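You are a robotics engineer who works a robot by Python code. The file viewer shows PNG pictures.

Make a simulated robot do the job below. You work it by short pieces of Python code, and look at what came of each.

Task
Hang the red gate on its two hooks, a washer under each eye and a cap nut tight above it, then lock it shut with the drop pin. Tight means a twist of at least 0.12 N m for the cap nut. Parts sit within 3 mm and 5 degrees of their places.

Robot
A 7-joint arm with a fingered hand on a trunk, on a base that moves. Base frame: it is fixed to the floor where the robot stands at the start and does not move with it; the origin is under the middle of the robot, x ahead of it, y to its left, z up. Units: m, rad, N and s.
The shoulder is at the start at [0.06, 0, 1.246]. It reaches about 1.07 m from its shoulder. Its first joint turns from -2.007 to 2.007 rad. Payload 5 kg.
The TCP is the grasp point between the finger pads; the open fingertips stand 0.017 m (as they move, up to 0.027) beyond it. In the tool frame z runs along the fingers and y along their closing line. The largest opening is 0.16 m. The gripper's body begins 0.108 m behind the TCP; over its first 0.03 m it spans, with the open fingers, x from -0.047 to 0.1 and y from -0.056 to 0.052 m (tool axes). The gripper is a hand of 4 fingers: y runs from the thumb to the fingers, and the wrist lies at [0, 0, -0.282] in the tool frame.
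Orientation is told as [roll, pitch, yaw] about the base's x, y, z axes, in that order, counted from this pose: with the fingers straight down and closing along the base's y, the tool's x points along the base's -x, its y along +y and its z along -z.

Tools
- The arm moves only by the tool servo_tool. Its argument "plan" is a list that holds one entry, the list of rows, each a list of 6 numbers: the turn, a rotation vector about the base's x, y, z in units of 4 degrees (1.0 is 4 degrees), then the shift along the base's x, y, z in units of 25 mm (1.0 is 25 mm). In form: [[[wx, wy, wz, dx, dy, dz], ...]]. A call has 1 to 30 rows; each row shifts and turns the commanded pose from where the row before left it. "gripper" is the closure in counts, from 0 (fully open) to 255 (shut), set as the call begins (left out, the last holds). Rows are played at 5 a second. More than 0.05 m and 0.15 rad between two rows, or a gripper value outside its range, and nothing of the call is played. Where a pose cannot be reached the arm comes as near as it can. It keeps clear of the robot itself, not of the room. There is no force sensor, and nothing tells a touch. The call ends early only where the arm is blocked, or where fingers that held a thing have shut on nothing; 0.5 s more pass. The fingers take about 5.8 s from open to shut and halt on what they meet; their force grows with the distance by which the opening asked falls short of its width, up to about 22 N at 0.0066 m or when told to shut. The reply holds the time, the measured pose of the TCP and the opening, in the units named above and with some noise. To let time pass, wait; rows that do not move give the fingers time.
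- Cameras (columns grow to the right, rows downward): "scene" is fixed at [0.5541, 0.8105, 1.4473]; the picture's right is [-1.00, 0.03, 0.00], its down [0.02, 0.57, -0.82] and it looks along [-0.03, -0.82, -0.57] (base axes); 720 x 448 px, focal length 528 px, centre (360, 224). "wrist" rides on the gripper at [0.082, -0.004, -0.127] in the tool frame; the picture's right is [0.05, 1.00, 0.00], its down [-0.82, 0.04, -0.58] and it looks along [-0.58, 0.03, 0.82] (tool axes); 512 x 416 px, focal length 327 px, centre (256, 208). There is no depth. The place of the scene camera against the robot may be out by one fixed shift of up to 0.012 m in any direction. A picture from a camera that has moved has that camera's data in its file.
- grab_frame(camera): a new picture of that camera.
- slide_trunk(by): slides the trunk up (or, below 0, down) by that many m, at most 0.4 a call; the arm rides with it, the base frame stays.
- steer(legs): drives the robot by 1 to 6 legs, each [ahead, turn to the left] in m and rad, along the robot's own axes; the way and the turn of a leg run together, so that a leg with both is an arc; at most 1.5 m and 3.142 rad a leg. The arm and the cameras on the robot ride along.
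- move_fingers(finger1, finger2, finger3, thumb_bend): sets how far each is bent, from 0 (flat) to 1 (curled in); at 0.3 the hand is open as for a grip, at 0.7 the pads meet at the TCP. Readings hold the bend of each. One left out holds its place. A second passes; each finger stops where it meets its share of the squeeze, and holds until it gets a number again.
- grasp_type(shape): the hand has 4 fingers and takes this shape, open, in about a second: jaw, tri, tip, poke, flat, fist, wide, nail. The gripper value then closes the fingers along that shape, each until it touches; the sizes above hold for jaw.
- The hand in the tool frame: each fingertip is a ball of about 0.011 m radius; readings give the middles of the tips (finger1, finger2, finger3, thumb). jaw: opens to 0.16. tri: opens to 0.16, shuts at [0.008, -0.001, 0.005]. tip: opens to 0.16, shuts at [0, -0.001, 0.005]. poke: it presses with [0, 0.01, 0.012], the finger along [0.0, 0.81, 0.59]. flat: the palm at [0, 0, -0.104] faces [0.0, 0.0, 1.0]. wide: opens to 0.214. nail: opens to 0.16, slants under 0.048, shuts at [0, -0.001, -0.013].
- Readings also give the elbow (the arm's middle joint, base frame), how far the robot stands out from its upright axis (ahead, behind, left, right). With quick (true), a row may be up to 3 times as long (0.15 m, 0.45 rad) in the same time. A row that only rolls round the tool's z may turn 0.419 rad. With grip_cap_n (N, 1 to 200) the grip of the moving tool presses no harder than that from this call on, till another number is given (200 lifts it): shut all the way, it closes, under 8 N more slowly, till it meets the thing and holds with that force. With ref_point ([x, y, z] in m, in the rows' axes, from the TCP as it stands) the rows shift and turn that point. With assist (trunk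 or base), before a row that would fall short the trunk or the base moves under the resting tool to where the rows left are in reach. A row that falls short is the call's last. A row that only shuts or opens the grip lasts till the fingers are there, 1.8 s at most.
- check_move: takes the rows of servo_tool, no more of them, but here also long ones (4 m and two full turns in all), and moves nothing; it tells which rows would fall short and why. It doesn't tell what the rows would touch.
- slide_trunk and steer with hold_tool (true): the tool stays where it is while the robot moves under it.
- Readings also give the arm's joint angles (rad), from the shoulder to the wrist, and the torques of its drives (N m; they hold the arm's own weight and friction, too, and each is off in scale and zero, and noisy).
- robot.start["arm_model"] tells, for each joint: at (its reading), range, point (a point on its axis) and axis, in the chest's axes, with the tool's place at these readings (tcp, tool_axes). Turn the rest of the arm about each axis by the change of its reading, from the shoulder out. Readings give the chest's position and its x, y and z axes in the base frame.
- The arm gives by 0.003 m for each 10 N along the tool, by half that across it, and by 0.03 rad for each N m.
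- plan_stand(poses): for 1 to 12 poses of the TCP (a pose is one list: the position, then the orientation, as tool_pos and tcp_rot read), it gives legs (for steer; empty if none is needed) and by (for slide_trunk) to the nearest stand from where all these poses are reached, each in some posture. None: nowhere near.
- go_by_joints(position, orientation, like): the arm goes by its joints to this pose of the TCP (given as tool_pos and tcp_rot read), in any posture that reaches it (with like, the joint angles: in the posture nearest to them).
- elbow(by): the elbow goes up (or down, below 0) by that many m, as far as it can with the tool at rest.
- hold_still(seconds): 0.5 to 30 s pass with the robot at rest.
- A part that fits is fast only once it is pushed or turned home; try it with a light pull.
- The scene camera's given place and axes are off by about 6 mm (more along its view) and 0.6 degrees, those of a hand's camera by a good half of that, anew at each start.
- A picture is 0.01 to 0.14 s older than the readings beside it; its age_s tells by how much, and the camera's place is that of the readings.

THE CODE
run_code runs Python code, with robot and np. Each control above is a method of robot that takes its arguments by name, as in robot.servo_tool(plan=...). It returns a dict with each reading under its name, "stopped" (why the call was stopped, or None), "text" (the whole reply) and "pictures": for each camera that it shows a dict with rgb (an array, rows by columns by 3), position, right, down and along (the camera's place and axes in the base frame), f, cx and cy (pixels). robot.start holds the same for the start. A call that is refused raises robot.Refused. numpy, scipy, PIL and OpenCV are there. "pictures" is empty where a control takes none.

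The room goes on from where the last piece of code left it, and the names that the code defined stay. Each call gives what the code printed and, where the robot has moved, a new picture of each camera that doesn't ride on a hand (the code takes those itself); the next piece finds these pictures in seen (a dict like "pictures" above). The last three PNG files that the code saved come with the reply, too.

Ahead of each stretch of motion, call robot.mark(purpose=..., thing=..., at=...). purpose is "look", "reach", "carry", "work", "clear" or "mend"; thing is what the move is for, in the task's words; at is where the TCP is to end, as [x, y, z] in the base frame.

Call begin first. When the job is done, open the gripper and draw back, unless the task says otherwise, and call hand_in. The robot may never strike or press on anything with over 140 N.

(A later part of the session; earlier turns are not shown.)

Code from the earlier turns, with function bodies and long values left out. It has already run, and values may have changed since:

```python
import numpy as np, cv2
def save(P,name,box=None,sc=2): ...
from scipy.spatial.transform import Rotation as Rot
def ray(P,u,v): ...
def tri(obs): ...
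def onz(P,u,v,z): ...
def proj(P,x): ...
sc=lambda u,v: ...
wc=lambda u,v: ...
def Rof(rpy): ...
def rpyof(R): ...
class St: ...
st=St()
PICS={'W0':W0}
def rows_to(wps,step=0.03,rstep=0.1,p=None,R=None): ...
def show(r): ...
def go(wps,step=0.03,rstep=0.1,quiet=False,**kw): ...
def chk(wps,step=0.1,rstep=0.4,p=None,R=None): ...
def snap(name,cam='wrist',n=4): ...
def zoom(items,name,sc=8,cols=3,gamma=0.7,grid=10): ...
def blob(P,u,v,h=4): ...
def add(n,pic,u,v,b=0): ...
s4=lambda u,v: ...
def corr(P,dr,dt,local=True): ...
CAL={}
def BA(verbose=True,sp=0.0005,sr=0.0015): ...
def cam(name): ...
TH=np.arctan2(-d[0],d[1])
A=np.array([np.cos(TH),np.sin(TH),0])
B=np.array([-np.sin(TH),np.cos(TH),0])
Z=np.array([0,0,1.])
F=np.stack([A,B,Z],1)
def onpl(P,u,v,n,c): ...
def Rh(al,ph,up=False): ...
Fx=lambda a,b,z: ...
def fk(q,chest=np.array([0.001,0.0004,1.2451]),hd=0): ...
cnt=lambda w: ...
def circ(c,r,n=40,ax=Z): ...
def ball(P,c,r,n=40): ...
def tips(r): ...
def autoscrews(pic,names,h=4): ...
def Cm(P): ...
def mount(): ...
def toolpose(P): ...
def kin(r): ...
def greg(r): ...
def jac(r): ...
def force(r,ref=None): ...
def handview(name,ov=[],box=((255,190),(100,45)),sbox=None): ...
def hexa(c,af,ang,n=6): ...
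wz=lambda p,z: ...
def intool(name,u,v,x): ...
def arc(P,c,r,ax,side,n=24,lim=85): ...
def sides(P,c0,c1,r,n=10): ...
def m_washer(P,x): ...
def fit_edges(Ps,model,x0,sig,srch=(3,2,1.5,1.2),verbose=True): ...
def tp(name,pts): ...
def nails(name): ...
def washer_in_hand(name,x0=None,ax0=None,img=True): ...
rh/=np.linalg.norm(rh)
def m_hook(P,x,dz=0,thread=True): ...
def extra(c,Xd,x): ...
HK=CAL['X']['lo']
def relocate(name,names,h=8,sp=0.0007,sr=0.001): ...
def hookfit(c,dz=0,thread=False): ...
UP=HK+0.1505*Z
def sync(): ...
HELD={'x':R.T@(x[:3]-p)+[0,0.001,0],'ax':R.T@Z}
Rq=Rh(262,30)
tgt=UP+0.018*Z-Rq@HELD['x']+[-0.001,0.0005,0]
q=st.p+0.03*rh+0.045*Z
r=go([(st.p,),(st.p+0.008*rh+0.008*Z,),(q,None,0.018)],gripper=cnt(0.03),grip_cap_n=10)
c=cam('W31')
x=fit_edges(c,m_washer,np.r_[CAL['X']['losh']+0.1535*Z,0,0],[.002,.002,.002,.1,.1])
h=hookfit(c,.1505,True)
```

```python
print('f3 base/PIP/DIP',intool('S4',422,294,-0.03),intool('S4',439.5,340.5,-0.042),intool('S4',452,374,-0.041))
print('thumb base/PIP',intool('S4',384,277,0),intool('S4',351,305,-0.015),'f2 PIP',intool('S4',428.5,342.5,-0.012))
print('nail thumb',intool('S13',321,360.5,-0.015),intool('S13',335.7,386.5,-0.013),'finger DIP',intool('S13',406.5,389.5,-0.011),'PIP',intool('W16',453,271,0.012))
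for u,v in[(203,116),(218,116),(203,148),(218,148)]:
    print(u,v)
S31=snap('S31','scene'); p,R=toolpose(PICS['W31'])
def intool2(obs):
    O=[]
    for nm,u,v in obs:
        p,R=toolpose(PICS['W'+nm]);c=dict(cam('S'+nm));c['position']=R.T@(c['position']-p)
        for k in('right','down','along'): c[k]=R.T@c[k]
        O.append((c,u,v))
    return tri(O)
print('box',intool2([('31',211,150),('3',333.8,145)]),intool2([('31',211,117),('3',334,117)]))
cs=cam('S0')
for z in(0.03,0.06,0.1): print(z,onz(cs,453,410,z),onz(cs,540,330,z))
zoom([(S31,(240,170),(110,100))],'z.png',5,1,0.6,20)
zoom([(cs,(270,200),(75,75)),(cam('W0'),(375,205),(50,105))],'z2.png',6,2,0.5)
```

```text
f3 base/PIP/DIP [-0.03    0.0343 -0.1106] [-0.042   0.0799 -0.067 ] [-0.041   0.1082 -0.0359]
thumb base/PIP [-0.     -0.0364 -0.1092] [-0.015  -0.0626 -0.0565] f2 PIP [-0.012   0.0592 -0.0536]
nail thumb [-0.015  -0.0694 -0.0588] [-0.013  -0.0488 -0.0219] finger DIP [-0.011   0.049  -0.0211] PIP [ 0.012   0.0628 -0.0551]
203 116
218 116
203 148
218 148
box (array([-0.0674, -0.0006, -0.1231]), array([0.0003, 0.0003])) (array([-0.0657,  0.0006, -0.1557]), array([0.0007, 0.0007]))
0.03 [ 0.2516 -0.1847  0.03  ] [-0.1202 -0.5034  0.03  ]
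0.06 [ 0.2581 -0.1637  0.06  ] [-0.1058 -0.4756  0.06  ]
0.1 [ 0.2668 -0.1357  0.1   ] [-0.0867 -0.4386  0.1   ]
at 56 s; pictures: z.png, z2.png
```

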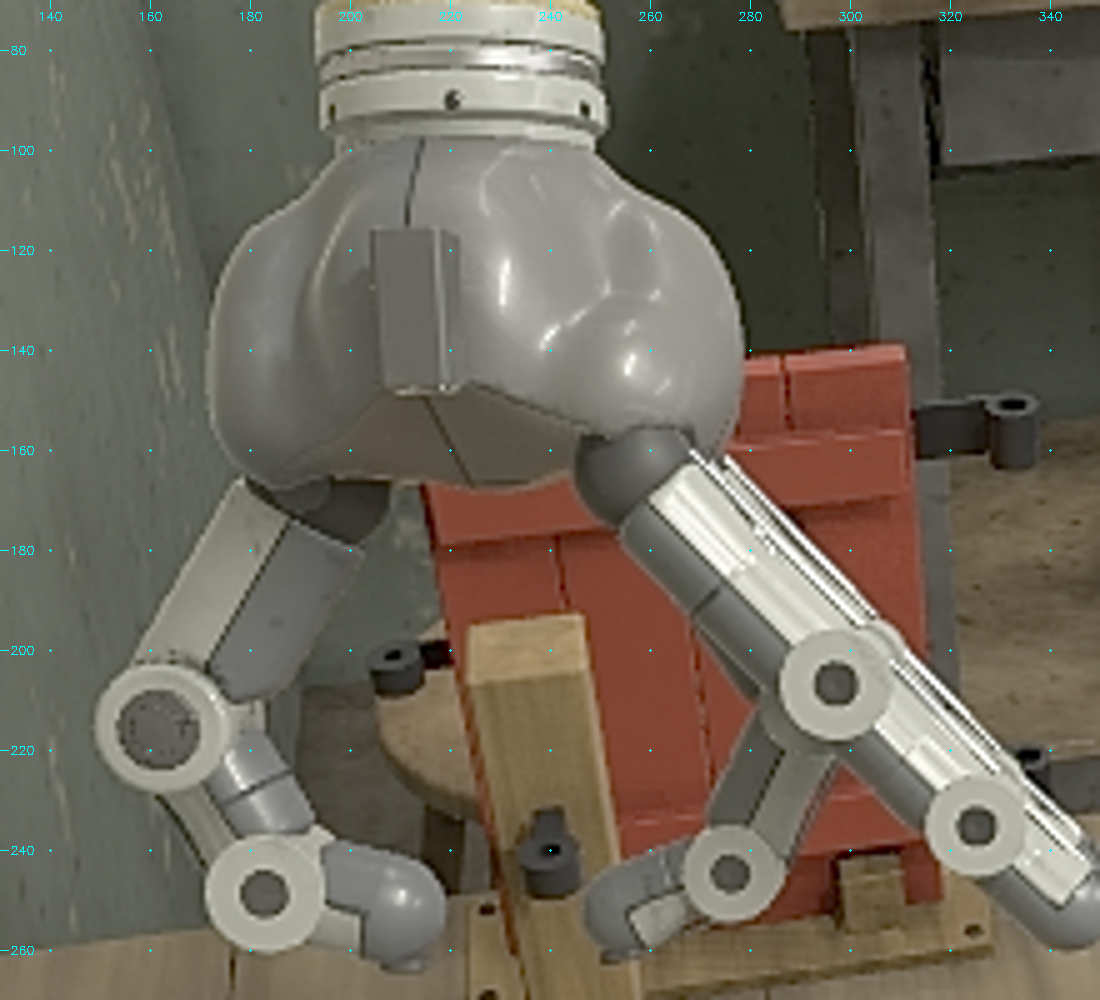

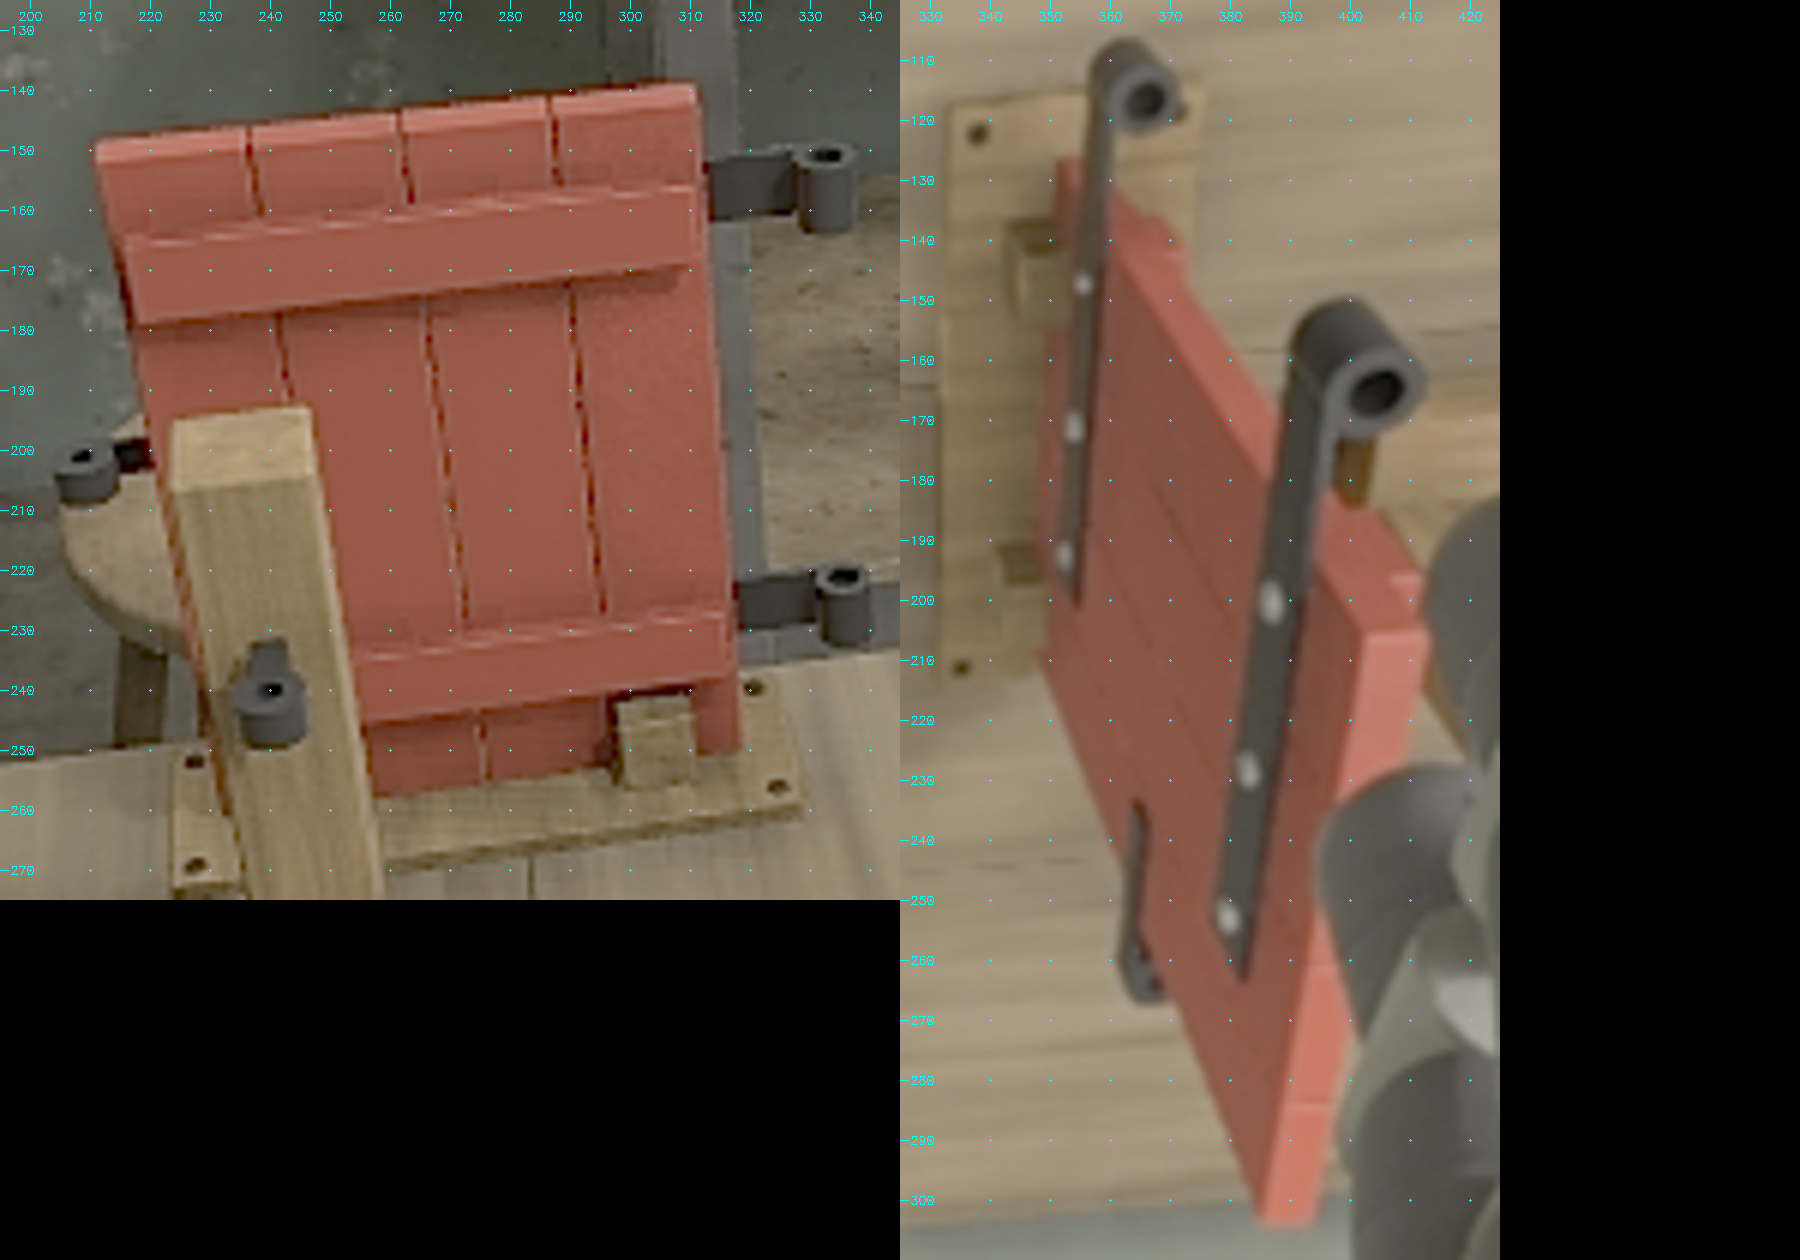

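```python
cs,c0,c1=cam('S0'),cam('W0'),cam('W1')
for n,o in dict(eye_top=[(cs,332.7,150.9),(c0,404.4,164.8),(c1,238/2.5,443/2.5)],eye_bot=[(cs,335.3,221),(c0,365.7,116.6),(c1,355/2.5,298/2.5)],latch=[(cs,208.6,201.2),(c1,437/2.5,706/2.5)],c1=[(cs,311,141.8),(c1,265/2.5,562/2.5),(c0,412.7,204.8)],c2=[(cs,211,152),(c1,394/2.5,829/2.5),(c0,394,303.5)],c3=[(cs,310.5,139),(c1,240/2.5,565/2.5),(c0,402.5,205.7)],c4=[(cs,211,149),(c0,385,304),(c1,373/2.5,831/2.5)]).items():
    x,e=tri(o);print(n,x,x@F,e)
for n,uv,b in [('bat top',(310,157),-.107),('bat bot',(310.5,168.5),-.107),('bat top L',(216,166),-.107),('lbat top',(315.5,227.5),-.107),('lbat bot',(316,237.7),-.107),('bottom',(318,250.5),-.113),('eye bottom',(333,163.8),-.109),('latch bottom',(209.5,208.8),-.108)]: print(n,onpl(cs,*uv,B,b)@F)
for uv in[(387,200.5),(383,228.5),(379.7,253),(355.5,147.5),(354,171.3),(352.3,192.3),(382,263.5),(377,255)]: print('rivet',onpl(c0,*uv,B,-.1265)@F)
def seg(a,b,r,n=5): return [np.r_[p,r] for p in np.linspace(a,b,n)]
def handmodel(shape,w,spl=True):
    S=[];h=w/2
    if shape=='nail': fg=[(.034,-.11),(.056+h*.55,-.055),(.036+h,-.021),(.0105+h,-.012)];th=[(-.036,-.11),(-.062-h*.55,-.059),(-.036-h,-.022),(-.0125-h,-.014)]
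    else: fg=[(.034,-.11),(.048+h*.55,-.054),(.029+h,-.014),(.0095+h,.006)];th=[(-.036,-.11),(-.052-h*.55,-.056),(-.023-h,-.02),(-.012-h,.004)]
    sp=[(.034,-.11),(.08,-.067),(.108,-.036),(.125,-.014)];sp2=[(.034,-.11),(.075,-.062),(.092,-.024),(.10,.002)]
    for ch,x,r in[(fg,0,.0115),(th,0,.0135)]+[(s,x,.0115) for s in((sp,sp2) if spl else()) for x in(.03,-.03)]:
        for i in range(3): S+=seg(np.r_[x,ch[i]],np.r_[x,ch[i+1]],r-(.002 if i==2 else 0))
        for i in(1,2): S.append(np.r_[x,ch[i],r*1.3])
    for x in np.linspace(-.033,.033,5):
        for y in np.linspace(-.04,.038,5):
            for z in(-.122,-.14,-.158): S.append([x,y,z,.016])
    S+=seg([-.061,0,-.127],[-.061,0,-.152],.008)+seg([.05,0,-.14],[.09,0,-.14],.01)+[[.097,-.004,-.137,.022]]+seg([0,0,-.18],[0,0,-.22],.037)+seg([0,0,-.26],[0,0,-.29],.06,2)
    return np.array(S)
def dbox(P,lo,hi):
    d=np.maximum(np.array(lo)-P,P-np.array(hi)); return np.linalg.norm(np.maximum(d,0),axis=1)+np.minimum(d.max(1),0)
def dcyl(P,r,z0,z1):
    d=np.c_[np.hypot(P[:,0],P[:,1])-r,np.maximum(z0-P[:,2],P[:,2]-z1)]; return np.linalg.norm(np.maximum(d,0),axis=1)+np.minimum(d.max(1),0)
def clear(S,p,R,gam=None,low=True):
    Pw=p+S[:,:3]@R.T; P=(Pw-HK*[1,1,0])@F; r=S[:,3]; o={}
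    o['post']=dbox(P,[-.018,.04,.8],[.018,.076,1.099]);o['lpost']=dbox(P,[-.017,-.283,.8],[.017,-.249,1.011]);o['sill']=dbox(P,[-.046,-.3,.8],[.046,.09,.826])
    if low:o['uphook']=np.minimum(dcyl(P,.012,1.014,1.074),dbox(P,[-.006,0,1.013],[.006,.04,1.026]))
    if gam is not None:
        g=np.radians(gam);G=P@np.array([[np.cos(g),-np.sin(g),0],[np.sin(g),np.cos(g),0],[0,0,1]])
        o['gate']=np.min([dbox(G,[.037,-.005,.84],[.202,.005,1.076]),dbox(G,[.04,0,1.026],[.2,.011,1.053]),dbox(G,[.04,0,.876],[.2,.011,.903]),dbox(G,[.005,-.008,.88],[.125,-.005,.899]),dbox(G,[.005,-.008,1.03],[.125,-.005,1.049])],0)
    return {k:round(float((v-r).min())*1000) for k,v in o.items()}
for shp,w,pt in(('nail',.022,[0,0,-.002]),('tip',.03,[0,0,.005])):
  S=handmodel(shp,w)
  for ph in(35,42):
    for al in(230,240,250,260,290,300,310,320):
        R=Rh(al,ph);p=wz(HK,.909)-R@pt; print(shp,ph,al,clear(S,p,R,140),[clear(S,p,R,g)['gate'] for g in(135,145,150)])
```

```text
eye_top [ 0.5831 -0.0212  1.0192] [ 0.5714 -0.1182  1.0192] [0.0003 0.0004 0.0005]
eye_bot [ 0.5837 -0.0214  0.8692] [ 0.572  -0.1185  0.8692] [0.0006 0.0005 0.0005]
latch [0.804  0.0168 0.9461] [ 0.7956 -0.1176  0.9461] [0.0003 0.0003]
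c1 [ 0.6188 -0.0098  1.0433] [ 0.6085 -0.113   1.0433] [0.0004 0.0004 0.0006]
c2 [0.7824 0.0185 1.0435] [ 0.7745 -0.1124  1.0435] [0.0005 0.0007 0.0005]
c3 [ 0.6205 -0.02    1.0433] [ 0.6085 -0.1233  1.0433] [0.0007 0.0011 0.0008]
c4 [0.785  0.0073 1.043 ] [ 0.7752 -0.1239  1.043 ] [0.0004 0.0002 0.0002]
bat top [ 0.6127 -0.107   1.0182]
bat bot [ 0.6133 -0.107   0.9957]
bat top L [ 0.7707 -0.107   1.0197]
lbat top [ 0.6121 -0.107   0.8687]
lbat bot [ 0.6125 -0.107   0.8447]
bottom [ 0.6099 -0.113   0.8086]
eye bottom [ 0.5731 -0.109   0.9991]
latch bottom [ 0.7956 -0.108   0.9366]
rivet [ 0.6258 -0.1265  1.0063]
rivet [ 0.6696 -0.1265  1.0063]
rivet [ 0.7122 -0.1265  1.007 ]
rivet [ 0.6265 -0.1265  0.8548]
rivet [ 0.6694 -0.1265  0.8555]
rivet [ 0.7122 -0.1265  0.8539]
rivet [ 0.7197 -0.1265  1.0194]
rivet [ 0.7238 -0.1265  0.9988]
nail 35 230 {'post': 16, 'lpost': 121, 'sill': 67, 'uphook': 2, 'gate': -16} [-16, -17, -19]
nail 35 240 {'post': 23, 'lpost': 103, 'sill': 72, 'uphook': 2, 'gate': -16} [-14, -16, -16]
nail 35 250 {'post': 29, 'lpost': 83, 'sill': 74, 'uphook': 2, 'gate': -6} [3, -14, -16]
nail 35 260 {'post': 33, 'lpost': 72, 'sill': 75, 'uphook': 2, 'gate': 12} [15, 3, -6]
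nail 35 290 {'post': 27, 'lpost': 89, 'sill': 65, 'uphook': 2, 'gate': 20} [19, 21, 21]
nail 35 300 {'post': 21, 'lpost': 110, 'sill': 60, 'uphook': 2, 'gate': 19} [18, 19, 20]
nail 35 310 {'post': 14, 'lpost': 123, 'sill': 55, 'uphook': 2, 'gate': 17} [17, 18, 19]
nail 35 320 {'post': 6, 'lpost': 124, 'sill': 53, 'uphook': 2, 'gate': 16} [16, 17, 17]
nail 42 230 {'post': 18, 'lpost': 113, 'sill': 64, 'uphook': 18, 'gate': -19} [-19, -14, -16]
nail 42 240 {'post': 25, 'lpost': 91, 'sill': 69, 'uphook': 18, 'gate': -14} [-13, -19, -19]
nail 42 250 {'post': 30, 'lpost': 72, 'sill': 72, 'uphook': 18, 'gate': -4} [5, -13, -14]
nail 42 260 {'post': 34, 'lpost': 60, 'sill': 72, 'uphook': 18, 'gate': 14} [16, 5, -4]
nail 42 290 {'post': 29, 'lpost': 72, 'sill': 63, 'uphook': 18, 'gate': 20} [19, 21, 21]
nail 42 300 {'post': 23, 'lpost': 91, 'sill': 58, 'uphook': 18, 'gate': 19} [18, 19, 20]
nail 42 310 {'post': 16, 'lpost': 115, 'sill': 53, 'uphook': 18, 'gate': 17} [17, 18, 19]
nail 42 320 {'post': 8, 'lpost': 124, 'sill': 51, 'uphook': 18, 'gate': 16} [16, 17, 17]
tip 35 230 {'post': 14, 'lpost': 119, 'sill': 72, 'uphook': 6, 'gate': -19} [-20, -16, -19]
tip 35 240 {'post': 18, 'lpost': 101, 'sill': 72, 'uphook': 6, 'gate': -13} [-11, -20, -19]
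tip 35 250 {'post': 22, 'lpost': 80, 'sill': 72, 'uphook': 6, 'gate': -2} [5, -11, -13]
tip 35 260 {'post': 26, 'lpost': 68, 'sill': 72, 'uphook': 6, 'gate': 7} [9, 5, -2]
tip 35 290 {'post': 21, 'lpost': 86, 'sill': 69, 'uphook': 6, 'gate': 15} [14, 16, 15]
tip 35 300 {'post': 16, 'lpost': 108, 'sill': 64, 'uphook': 6, 'gate': 14} [13, 14, 15]
tip 35 310 {'post': 12, 'lpost': 120, 'sill': 60, 'uphook': 6, 'gate': 12} [12, 13, 14]
tip 35 320 {'post': 8, 'lpost': 121, 'sill': 59, 'uphook': 6, 'gate': 11} [11, 12, 12]
tip 42 230 {'post': 14, 'lpost': 111, 'sill': 70, 'uphook': 23, 'gate': -17} [-15, -16, -15]
tip 42 240 {'post': 18, 'lpost': 92, 'sill': 72, 'uphook': 23, 'gate': -13} [-8, -15, -17]
tip 42 250 {'post': 22, 'lpost': 73, 'sill': 72, 'uphook': 23, 'gate': 1} [6, -8, -13]
tip 42 260 {'post': 26, 'lpost': 61, 'sill': 72, 'uphook': 23, 'gate': 7} [9, 6, 1]
tip 42 290 {'post': 21, 'lpost': 73, 'sill': 67, 'uphook': 23, 'gate': 15} [14, 16, 15]
tip 42 300 {'post': 16, 'lpost': 92, 'sill': 62, 'uphook': 23, 'gate': 14} [13, 14, 15]
tip 42 310 {'post': 12, 'lpost': 113, 'sill': 57, 'uphook': 23, 'gate': 12} [12, 13, 14]
tip 42 320 {'post': 8, 'lpost': 120, 'sill': 56, 'uphook': 23, 'gate': 11} [11, 12, 12]
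at 56 s; pictures: none, as the robot has not moved
```

```python
G0=Fx(0.5716,-0.1182,1.0192)
def Rg(gam): return Rot.from_euler('z',TH+np.radians(gam)).as_matrix()
Rgr=Rot.from_rotvec(A*np.radians(3)).as_matrix()@Rh(180,0)
pg=G0+0.11*A+[0,0,0.981-1.0192]-Rgr@[0,-0.0005,0.005]
eT=Rgr.T@(G0-pg); RT=Rgr.T@Rg(0)
def tool_for(eye,gam): R=Rg(gam)@RT.T; return eye-R@eT,R
def at(a,b,z,gam): return Fx(a,b,z),Rg(gam)@RT.T
zc=pg[2]+0.085
carry=[(pg+0.04*Z,None,0.014),at(.665,-.118,zc,0),at(.60,-.10,zc,12),at(.555,-.02,zc,50),at(.545,.12,zc,95),at(.565,.26,zc,130),at(.61,.32,zc-0.005,138),tool_for(wz(HK,1.089),138),tool_for(wz(HK,1.05),138)]
reach=[(Fx(.69,.12,1.13),Rh(235,15)),(Fx(.66,-.03,1.15),Rh(200,5)),(pg+0.11*Z,Rgr),(pg,)]
chk(reach); chk(reach+[w[:2] for w in carry])
rows,_,_=rows_to(carry,0.01,0.03,pg,Rgr); p,R=pg.copy(),Rgr.copy()
GS=np.array([[g,0,z,.011] for g in np.linspace(.045,.195,8) for z in np.linspace(-.2,.015,12)]+[[g,0,z,.009] for g in(0,.02) for z in(-.01,-.16)]+[[.224,0,-.078,.009]]); GS[:,:3]=GS[:,:3]@RT.T+eT
mn={}
for r_ in rows:
    R=Rot.from_rotvec(np.radians(np.array(r_[:3])*4)).as_matrix()@R;p=p+np.array(r_[3:])*.025
    o=clear(GS,p,R,low=False); o['pin']=round(1000*(dcyl(p+GS[:,:3]@R.T-CAL['X']['pin']*[1,1,0],.008,.8,.868)-GS[:,3]).min())
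    for k in o: mn[k]=min(mn.get(k,999),o[k])
print(mn,len(rows_to(carry[:-2],.03,.13,pg,Rgr)[0]))
```

```text
every row is in reach
fingertips at the last pose, as now bent (base frame): [[0.642, 0.113, 1.005], [0.688, 0.022, 1.0], [0.701, 0.123, 1.005], [0.696, -0.031, 0.999]]
every row is in reach
fingertips at the last pose, as now bent (base frame): [[0.555, 0.316, 1.036], [0.583, 0.415, 1.03], [0.505, 0.348, 1.036], [0.611, 0.46, 1.03]]
{'post': 7, 'lpost': 27, 'sill': 13, 'pin': 25} 29
at 56 s; pictures: scene
```

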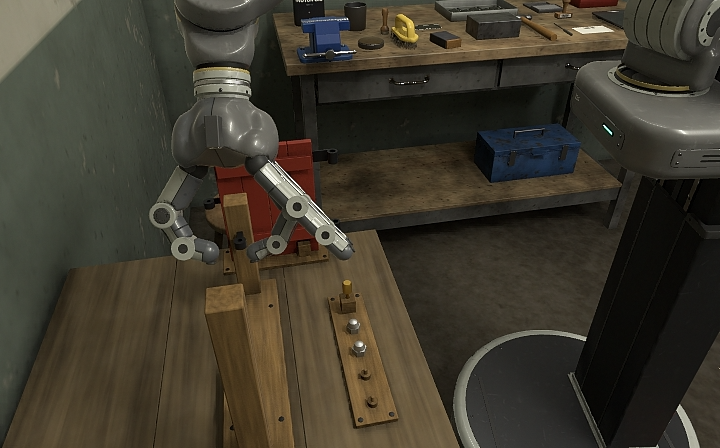

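```python
robot.mark(purpose='reach',thing='red gate',at=list(pg))
r=robot.grasp_type(shape='jaw')
r=go([(Fx(.68,.10,1.115),Rh(228,15)),(Fx(.635,-.01,1.125),Rh(198,5)),(Fx(.63,-.075,1.12),Rgr)],step=0.03,rstep=0.11,gripper=cnt(0.055),grip_cap_n=200); print(force(r),r['fingertips'])
snap('W32');save(PICS['W32'],'w.png',None,2.5)
```

```text
t 60.6 stopped None pos [0.6359, 0.031, 1.1209] err mm [ 2.2214 -0.2473  0.9   ] rot [0.048, 0.003, 0.169] rerr deg [-0.28  0.13  0.07] w 0.0551
  q [-0.518, 0.586, -0.674, 1.604, -2.327, -1.316, 1.487] tau [-0.93, -23.82, -4.82, -9.66, -0.07, -0.06, -0.2] chest [0.0005, 0.0006, 1.2446]
[ 0.3 -0.1 -0.5] [[0.0297, 0.0382, 0.0054], [0.0008, 0.0371, 0.0065], [-0.03, 0.038, 0.0057], [0.0, -0.0404, 0.0037]]
at 61 s; pictures: scene, w.png
```

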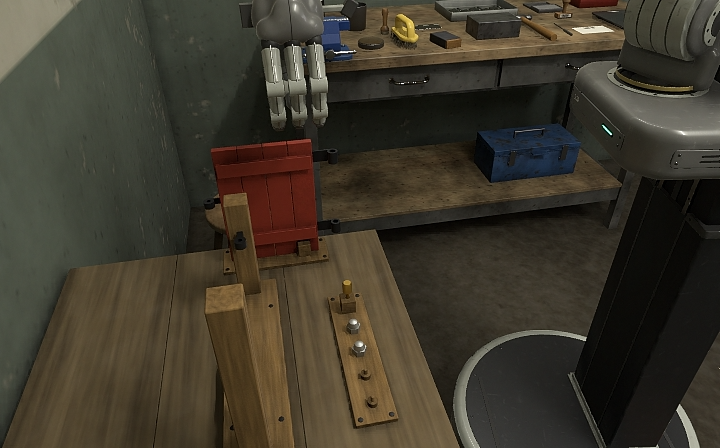

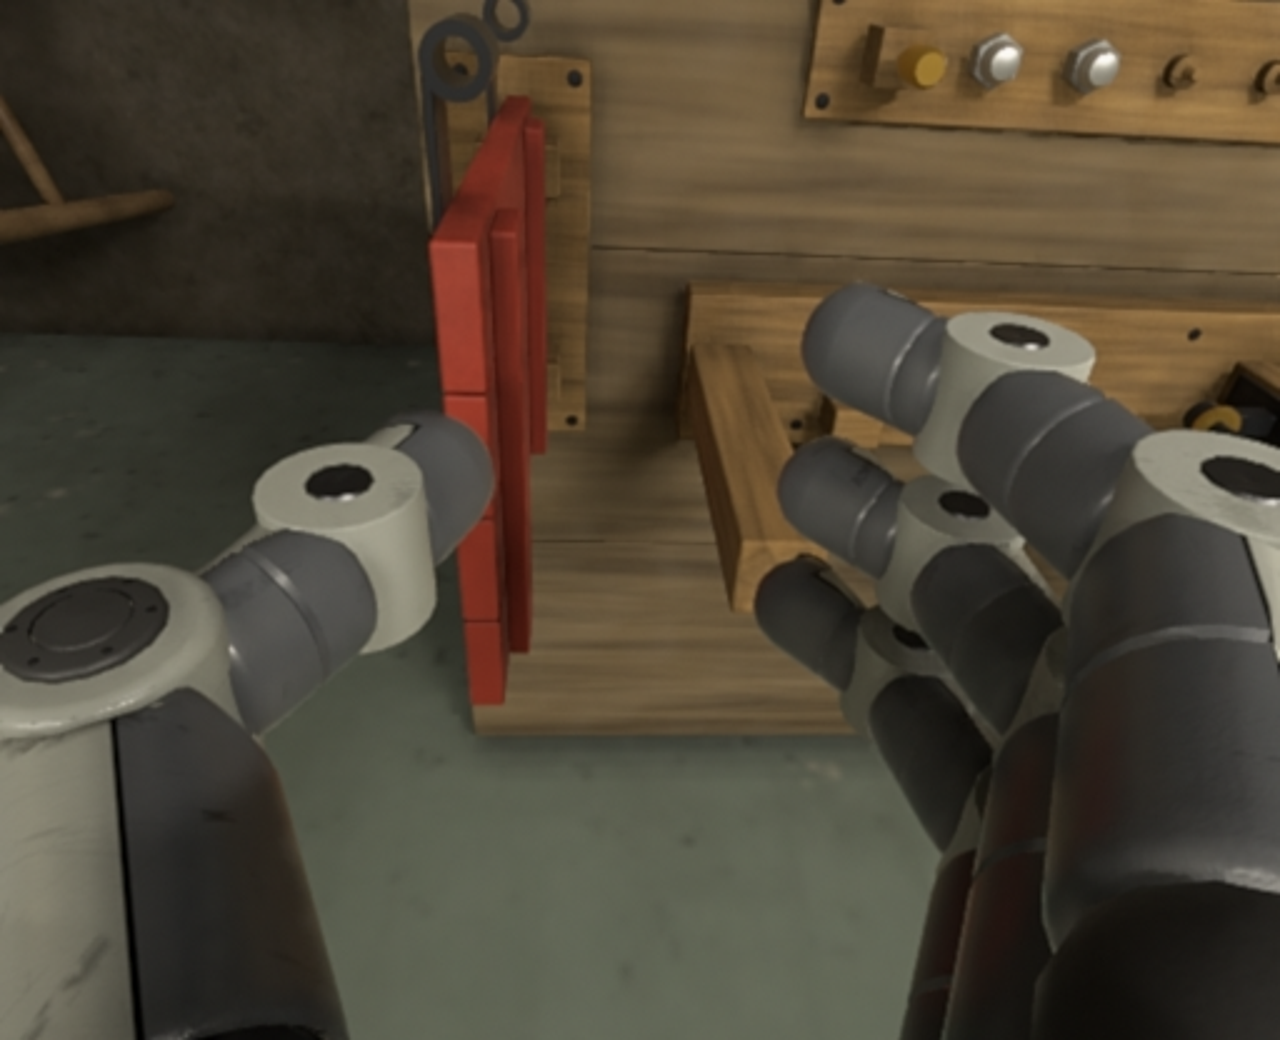

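```python
autoscrews('W32',['gB','gC','pB','bC'],5); add('pin','W32',928/2.5,68/2.5)
BA(False,sp=0.0005,sr=0.001); HK=CAL['X']['lo']; print(HK,HK@F)
# shape: g0,g1,ztop,zbot,nlo,nhi,nbat,bat g inset,bat top,bat bot,eye r,bore r,eye h,eye dz,latch g,latch z
GP=np.array([.037,.203,.024,-.2105,-.0055,.0055,.0112,.004,0,-.024,.0095,.0056,.021,.15,.224,-.073])
def gate_geo(s):
    g0,g1,zt,zb,n0,n1,nb,gi,bt,bb,er,br,eh,dz,lg,lz=s
    boxes=[([g0,n0,zb],[g1,n1,zt]),([g0+gi,n1,bb],[g1-gi,nb,bt]),([g0+gi,n1,bb-dz],[g1-gi,nb,bt-dz])]
    boxes+=[([.005,n0-.003,-.0195-k*dz],[.151,n0,-.0025-k*dz]) for k in(0,1)]
    L=[]
    for bi,(lo,hi) in enumerate(boxes):
        for ax,n in((0,24),(1,3),(2,24 if bi==0 else 4)):
            o=[i for i in range(3) if i!=ax]
            for u in(lo,hi):
                for v in(lo,hi):
                    P=np.zeros((n,3));P[:,ax]=np.linspace(lo[ax],hi[ax],n+2)[1:-1];P[:,o[0]]=u[o[0]];P[:,o[1]]=v[o[1]];L.append(P)
    for z in(0,-dz): L+=[circ([0,0,z],er,24),circ([0,0,z],br,16),circ([0,0,z-eh],er,24)]
    L+=[circ([lg,0,lz],.009,20)]
    return L,boxes
def hitbox(o,P,lo,hi,eps=0.0004):
    D=P-o;D=np.where(np.abs(D)<1e-9,1e-9,D);t1=(np.array(lo)+eps-o)/D;t2=(np.array(hi)-eps-o)/D
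    tn=np.minimum(t1,t2).max(1);tf=np.maximum(t1,t2).min(1);return (tn<tf)&(tn<1)&(tf>0)
def gate_vis(P,e,R,s,hand=None):
    L,boxes=gate_geo(s);o=R.T@(P['position']-e);M=[]
    for l in L:
        m=np.ones(len(l),bool);w=e+l@R.T
        for lo,hi in boxes+[([-.0068,-.0068,z-s[12]],[.0068,.0068,z]) for z in(0,-s[13])]: m&=~hitbox(o,l,lo,hi)
        for lo,hi in(([-.018,.04,.8],[.018,.076,1.099]),([-.017,-.283,.8],[.017,-.249,1.011])): m&=~hitbox((P['position']-HK*[1,1,0])@F,(w-HK*[1,1,0])@F,lo,hi,-0.004)
        uv=proj(P,w);H_,W_=P['rgb'].shape[:2];m&=(uv[:,0]>3)&(uv[:,1]>3)&(uv[:,0]<W_-3)&(uv[:,1]<H_-3)&((w-P['position'])@P['along']>0.02)
        if hand is not None:
            D=w-P['position'];n=np.linalg.norm(D,axis=1);D=D/n[:,None];C=hand[:,:3]-P['position'];t=D@C.T;d2=(C**2).sum(1)[None]-t**2
            m&=~((d2<(hand[:,3]+.002)**2)&(t>0.045)&(t<n[:,None])).any(1)
        M.append(m)
    return M
def handworld(nm):
    P=PICS['W'+nm];p,R=toolpose(P);r=P['r'];S=handmodel(r['shape'],r['grip_width'],r['shape']!='jaw')
    if r['shape']=='jaw': S=np.vstack([S,S[:17]+[.03,0,0,0],S[:17]-[.03,0,0,0]])
    S=S.copy();S[:,:3]=p+S[:,:3]@R.T;return S
def gate_fit(names,e,R,sp=0.003,sr=0.02,ss=1e-6,srch=(3,2,1.5,1.2),out=None):
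    Ps=[cam(n) for n in names];V={id(P):gate_vis(P,e,R,GP,handworld(n[1:])) for P,n in zip(Ps,names)}
    def model(P,x):
        L,_=gate_geo(GP+x[6:] if len(x)>6 else GP);Q=Rot.from_rotvec(x[3:6]).as_matrix()@R;piv=e+R@[.11,0,-.04];o=[]
        for l,m in zip(L,V[id(P)]):
            idx=np.flatnonzero(m)
            for run in np.split(idx,np.flatnonzero(np.diff(idx)>1)+1):
                if len(run)>1:o.append(piv+x[:3]+(l[run]-[.11,0,-.04])@Q.T)
        return o
    n=6 if ss<1e-5 else 22
    x=fit_edges(Ps,model,np.zeros(n),([sp]*3+[sr]*3+[ss]*16)[:n],srch=srch)
    Q=Rot.from_rotvec(x[3:6]).as_matrix()@R;e2=e+R@[.11,0,-.04]+x[:3]-Q@[.11,0,-.04]
    if out:
        it=[]
        for P in Ps:
            m=model(P,x);uv=proj(P,np.vstack(m));it.append((P,(uv.min(0)+uv.max(0))/2,tuple(int(z) for z in np.ptp(uv,axis=0)/2+10),m))
        zoom(it,out,4,len(it),0.6,20)
    return e2,Q,x
e,Q,x=gate_fit(['W32','W0','W1','S0'],G0,Rg(0),ss=0.001,out='z.png'); GP=GP+x[6:]
print(GP); print(e@F,np.degrees(Rot.from_matrix(Rg(0).T@Q).as_rotvec()))
```

```text
gB [-1.2371 -0.0527]
gC [-0.7561 -0.2065]
pB [-1.0046 -0.9493]
bC [-0.8971 -0.4394]
cost 28.530974990506433 n 118 scene [-0.0078 -0.0042  0.0092 -0.0047 -0.0023  0.0015] wrist [-0.0009  0.0027  0.0003  0.0002 -0.0028 -0.0037] sd [0.0018 0.0016 0.0015 0.0005 0.0007 0.0007]
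[0.6887 0.3762 0.9017] [0.7419 0.2559 0.9017]
fit [ 0.0003 -0.0002  0.     -0.0013 -0.0004 -0.0013 -0.0003 -0.      0.0006  0.0008 -0.0002  0.0005  0.0028 -0.0006  0.0012  0.0011 -0.0006 -0.0004
  0.0004  0.0002 -0.0002 -0.0003] med res px 0.23 used 0.84
[ 0.0367  0.203   0.0246 -0.2097 -0.0057  0.006   0.014   0.0034  0.0012 -0.0229  0.0089  0.0052  0.0214  0.1502  0.2238 -0.0733]
[ 0.5718 -0.1183  1.0192] [-0.0748 -0.0121 -0.0759]
at 61 s; pictures: none, as the robot has not moved
```

View /workdir/runs/start0/z.png

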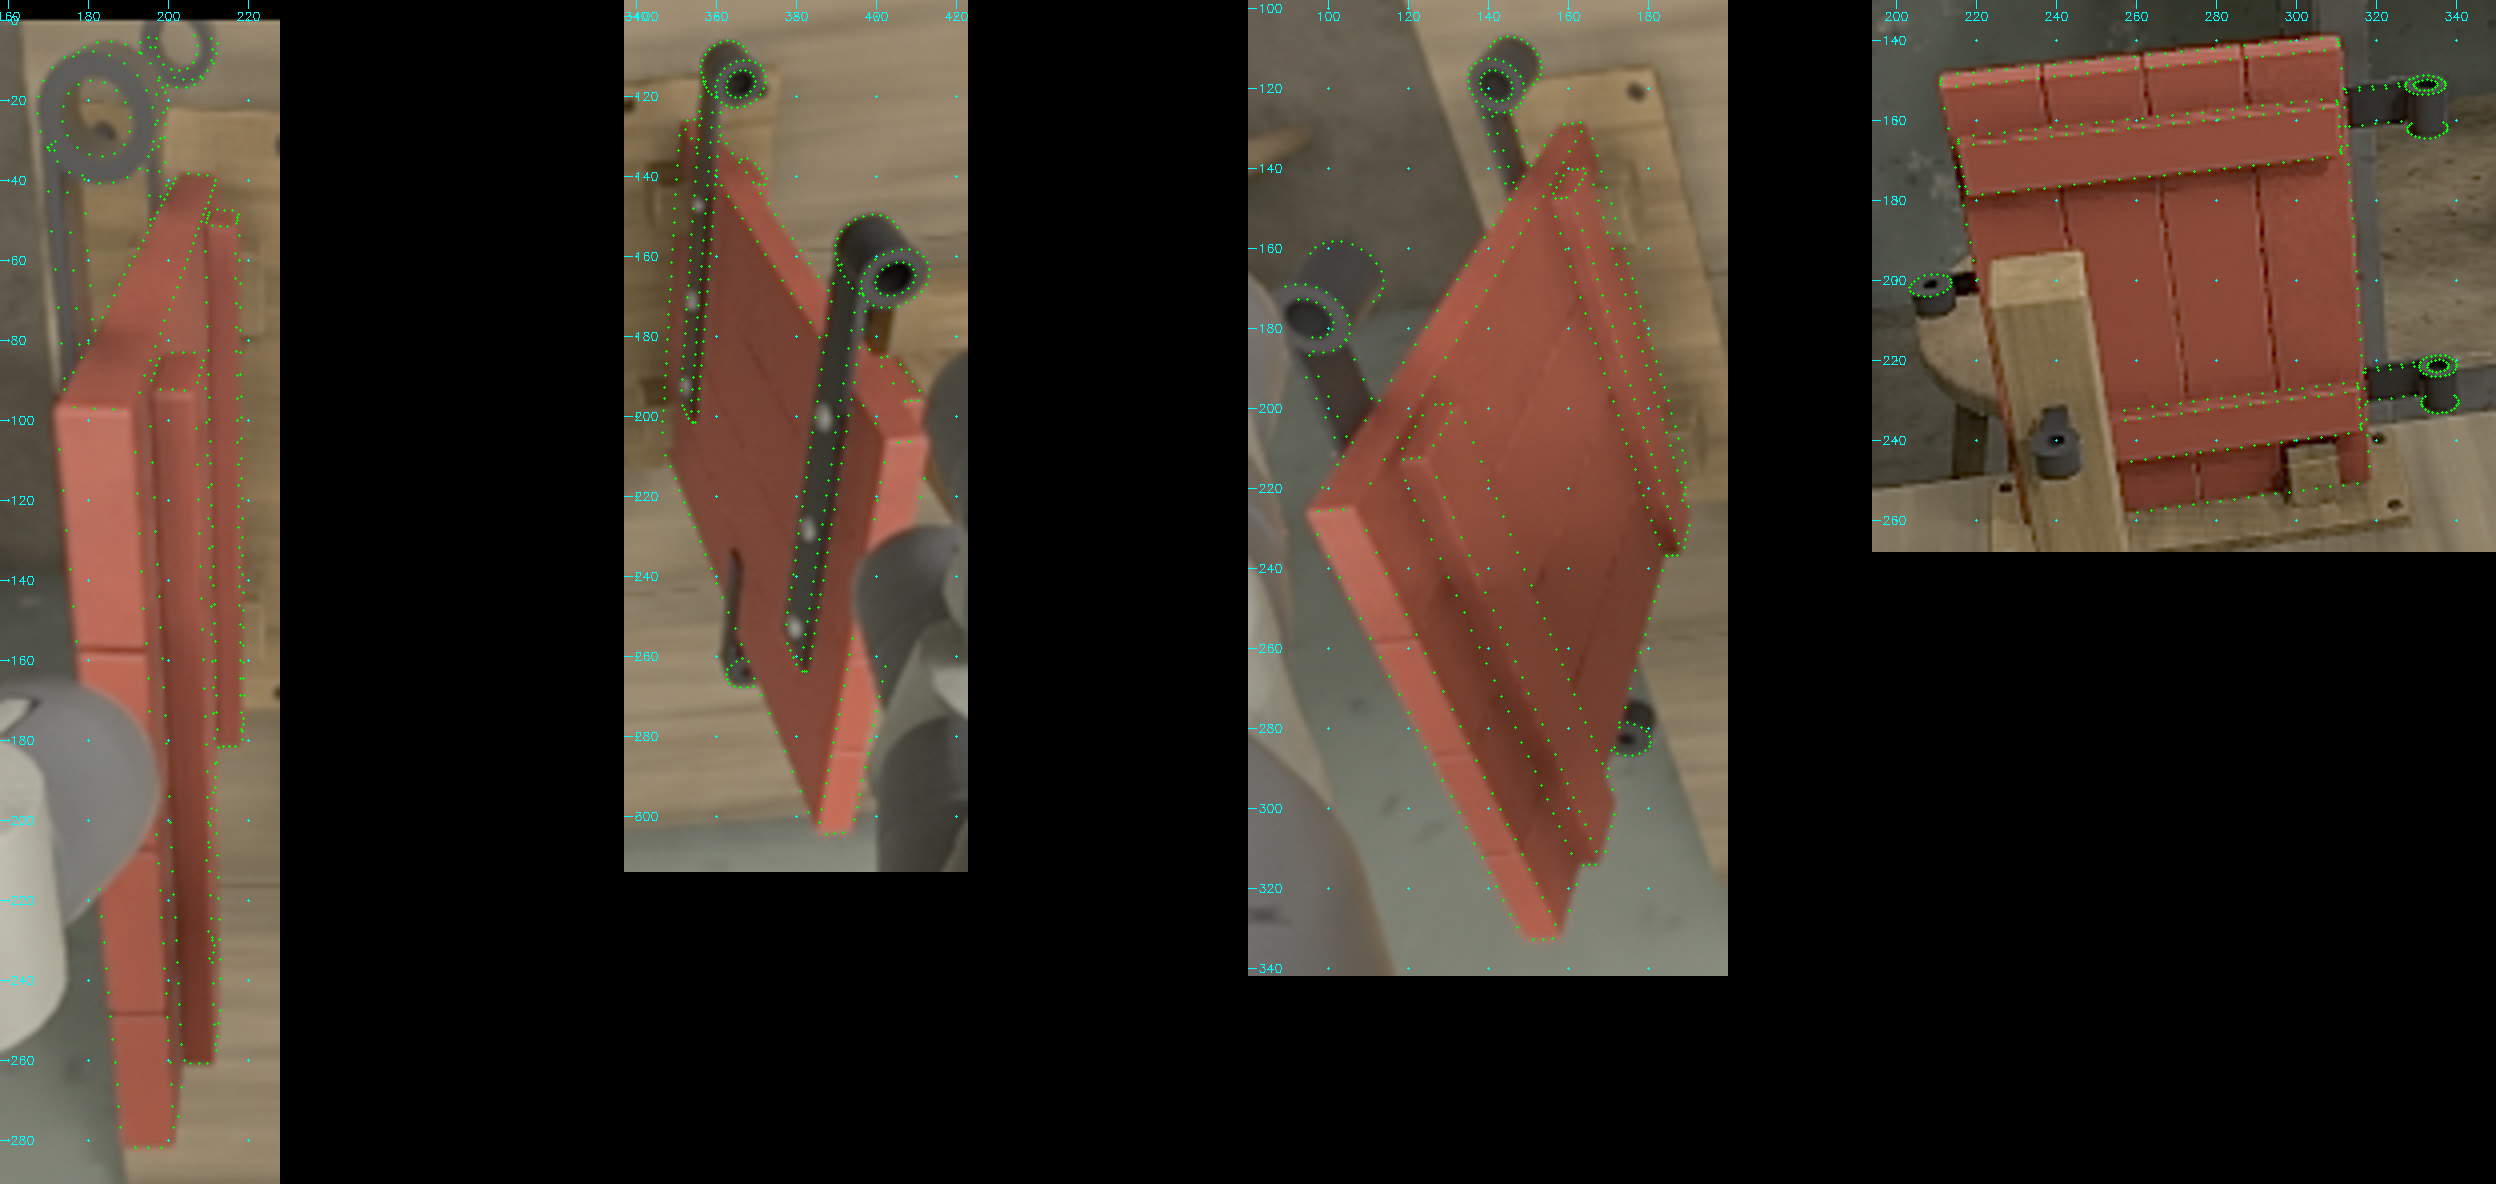

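```python
G0=e
pg=G0+0.11*A+[0,0,0.981-1.0192]-Rgr@[0,-0.0005,0.005]+[-0.001,0,-0.0005]
r=go([(pg+0.105*Z-0.012*A+0.006*B,None,0.025),(pg+0.08*Z,),(pg+0.012*Z,None,0.02),(pg,None,0.007)],gripper=cnt(0.046)); print(force(r))
snap('W33');snap('S33','scene');p,R=toolpose(PICS['W33'])
e,Q,x=gate_fit(['W33'],G0,Rg(0),sr=0.001,out='zg.png'); print(e@F,'pinch in gate',Q.T@(p+R@[0,-.0005,.005]-e))
save(PICS['W33'],'w.png',None,2)
```

```text
t 63.0 stopped None pos [0.6912, -0.0017, 0.9869] err mm [0.24   0.8308 1.3667] rot [0.048, 0.002, 0.173] rerr deg [-0.27  0.07  0.3 ] w 0.0472
  q [-0.351, 0.887, -0.578, 1.456, -2.236, -1.161, 1.316] tau [0.15, -28.09, -5.9, -8.53, 0.14, 0.02, -0.12] chest [0.0006, 0.0005, 1.2455]
[-0.4  0.3  0.9]
fit [ 0.0011  0.0011 -0.0014 -0.0008  0.0004 -0.0007] med res px 0.25 used 0.82
[ 0.5731 -0.1173  1.0179] pinch in gate [ 0.1084  0.0002 -0.0368]
at 63 s; pictures: scene, zg.png, w.png
```

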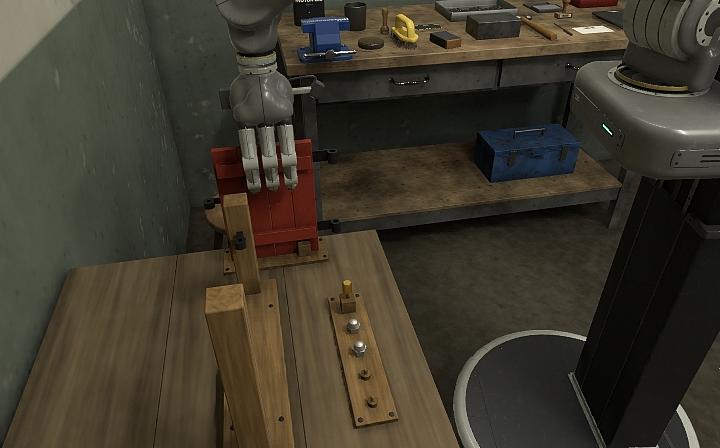

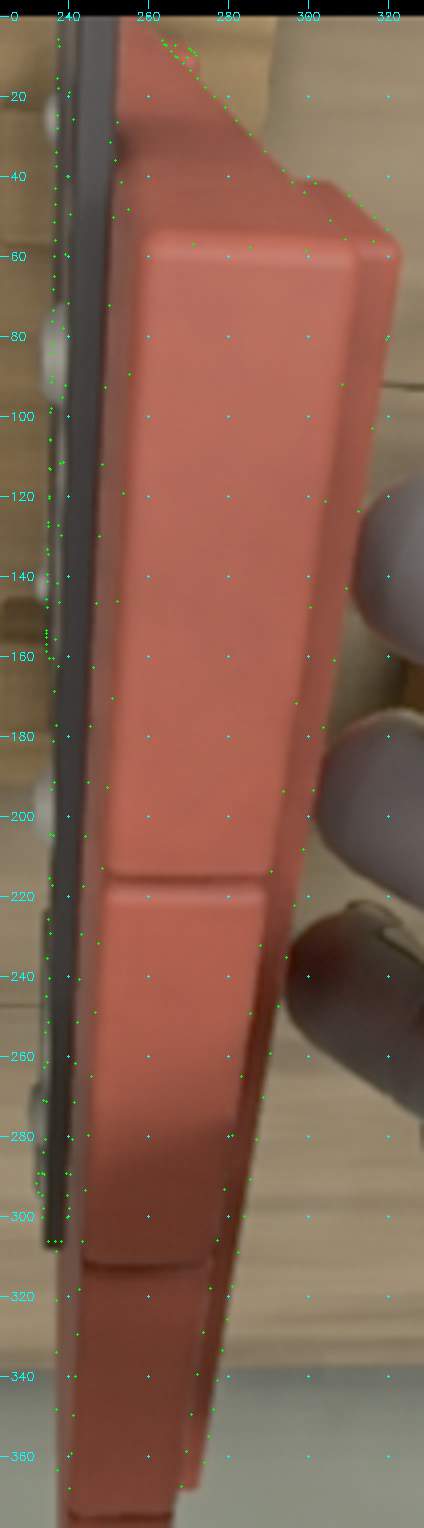

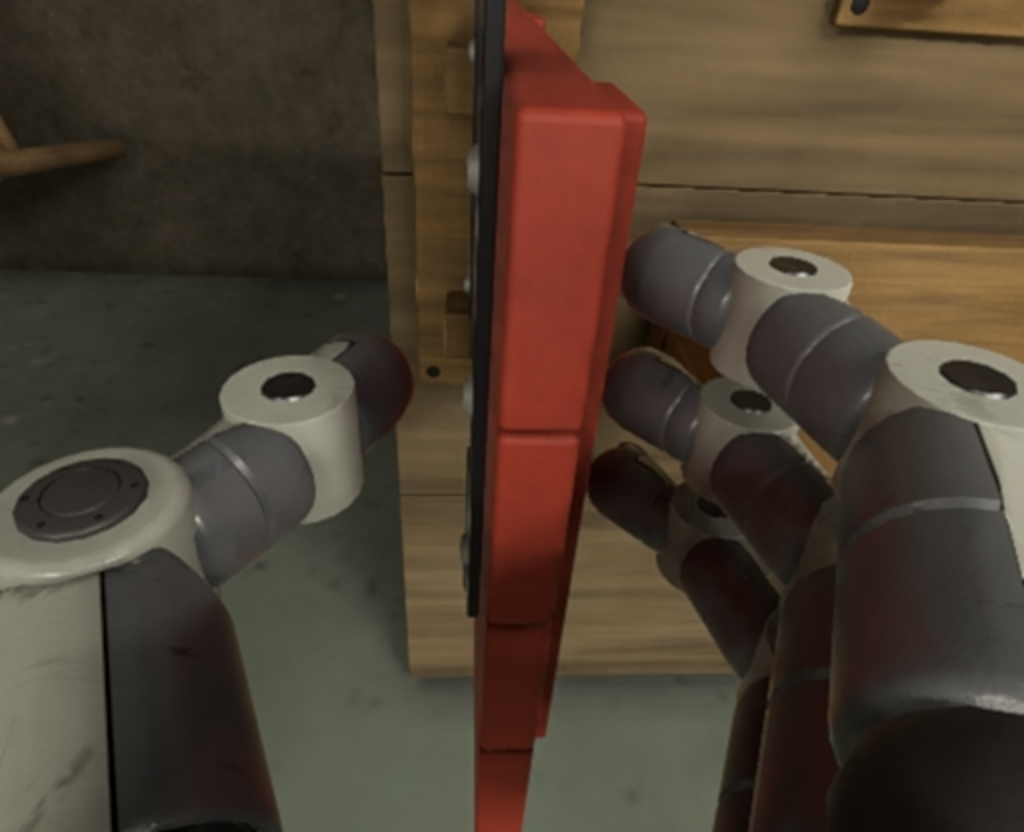

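```python
ref=st.last
r=go([(st.p,)]*2,gripper=255,grip_cap_n=200); print(force(r,ref),r['fingertips'])
GH={}
def gate_now(nm,e=None,Q=None,sr=0.02,srch=(6,4,3,2,1.5,1.2)):
    snap('W'+nm);snap('S'+nm,'scene');p,R=toolpose(PICS['W'+nm])
    if e is None: e,Q=p+R@GH['e'],R@GH['R']
    e,Q,x=gate_fit(['W'+nm,'S'+nm],e,Q,sr=sr,srch=srch); e,Q,x=gate_fit(['W'+nm,'S'+nm],e,Q,sr=sr,out='zg'+nm+'.png')
    GH['e'],GH['R']=R.T@(e-p),R.T@Q
    gam=np.degrees(np.arctan2(Q[1,0],Q[0,0])-TH)
    print('eye',e,'F',e@F,'low eye',e-0.15*Q[:,2],'gam',gam.round(2),'tilt',np.degrees(Rot.from_matrix(Rg(gam).T@Q).as_rotvec())[:2],'| in hand',GH['e'],np.degrees(Rot.from_matrix(RT.T@GH['R']).as_rotvec()))
    return e,Q
e,Q=gate_now('34',G0,Rg(0))
```

```text
t 65.7 stopped None pos [0.6911, -0.0019, 0.9868] err mm [0.14   0.6308 1.2667] rot [0.049, 0.004, 0.169] rerr deg [-0.23  0.19  0.07] w 0.0074
  q [-0.351, 0.888, -0.578, 1.454, -2.234, -1.162, 1.319] tau [0.08, -28.18, -6.35, -9.14, -0.14, -0.22, -0.19] chest [0.0006, 0.0004, 1.2455]
[ 0.8  0.4 -1.1] [[0.0301, 0.0103, 0.0058], [0.0002, 0.0118, 0.0057], [-0.0302, 0.0107, 0.0053], [0.0004, -0.0195, 0.0035]]
fit [-0.0001  0.0007  0.0022  0.0143  0.0034 -0.0033] med res px 0.29 used 0.81
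fit [ 0.  0.  0.  0.  0. -0.] med res px 0.28 used 0.81
eye [ 0.5836 -0.0206  1.0215] F [ 0.5719 -0.1178  1.0215] low eye [ 0.583  -0.0185  0.8715] gam -0.19 tilt [0.8399 0.0595] | in hand [ 0.1097  0.0011 -0.035 ] [ 1.074  -0.2172 -0.2579]
at 66 s; pictures: scene, zg34.png
```

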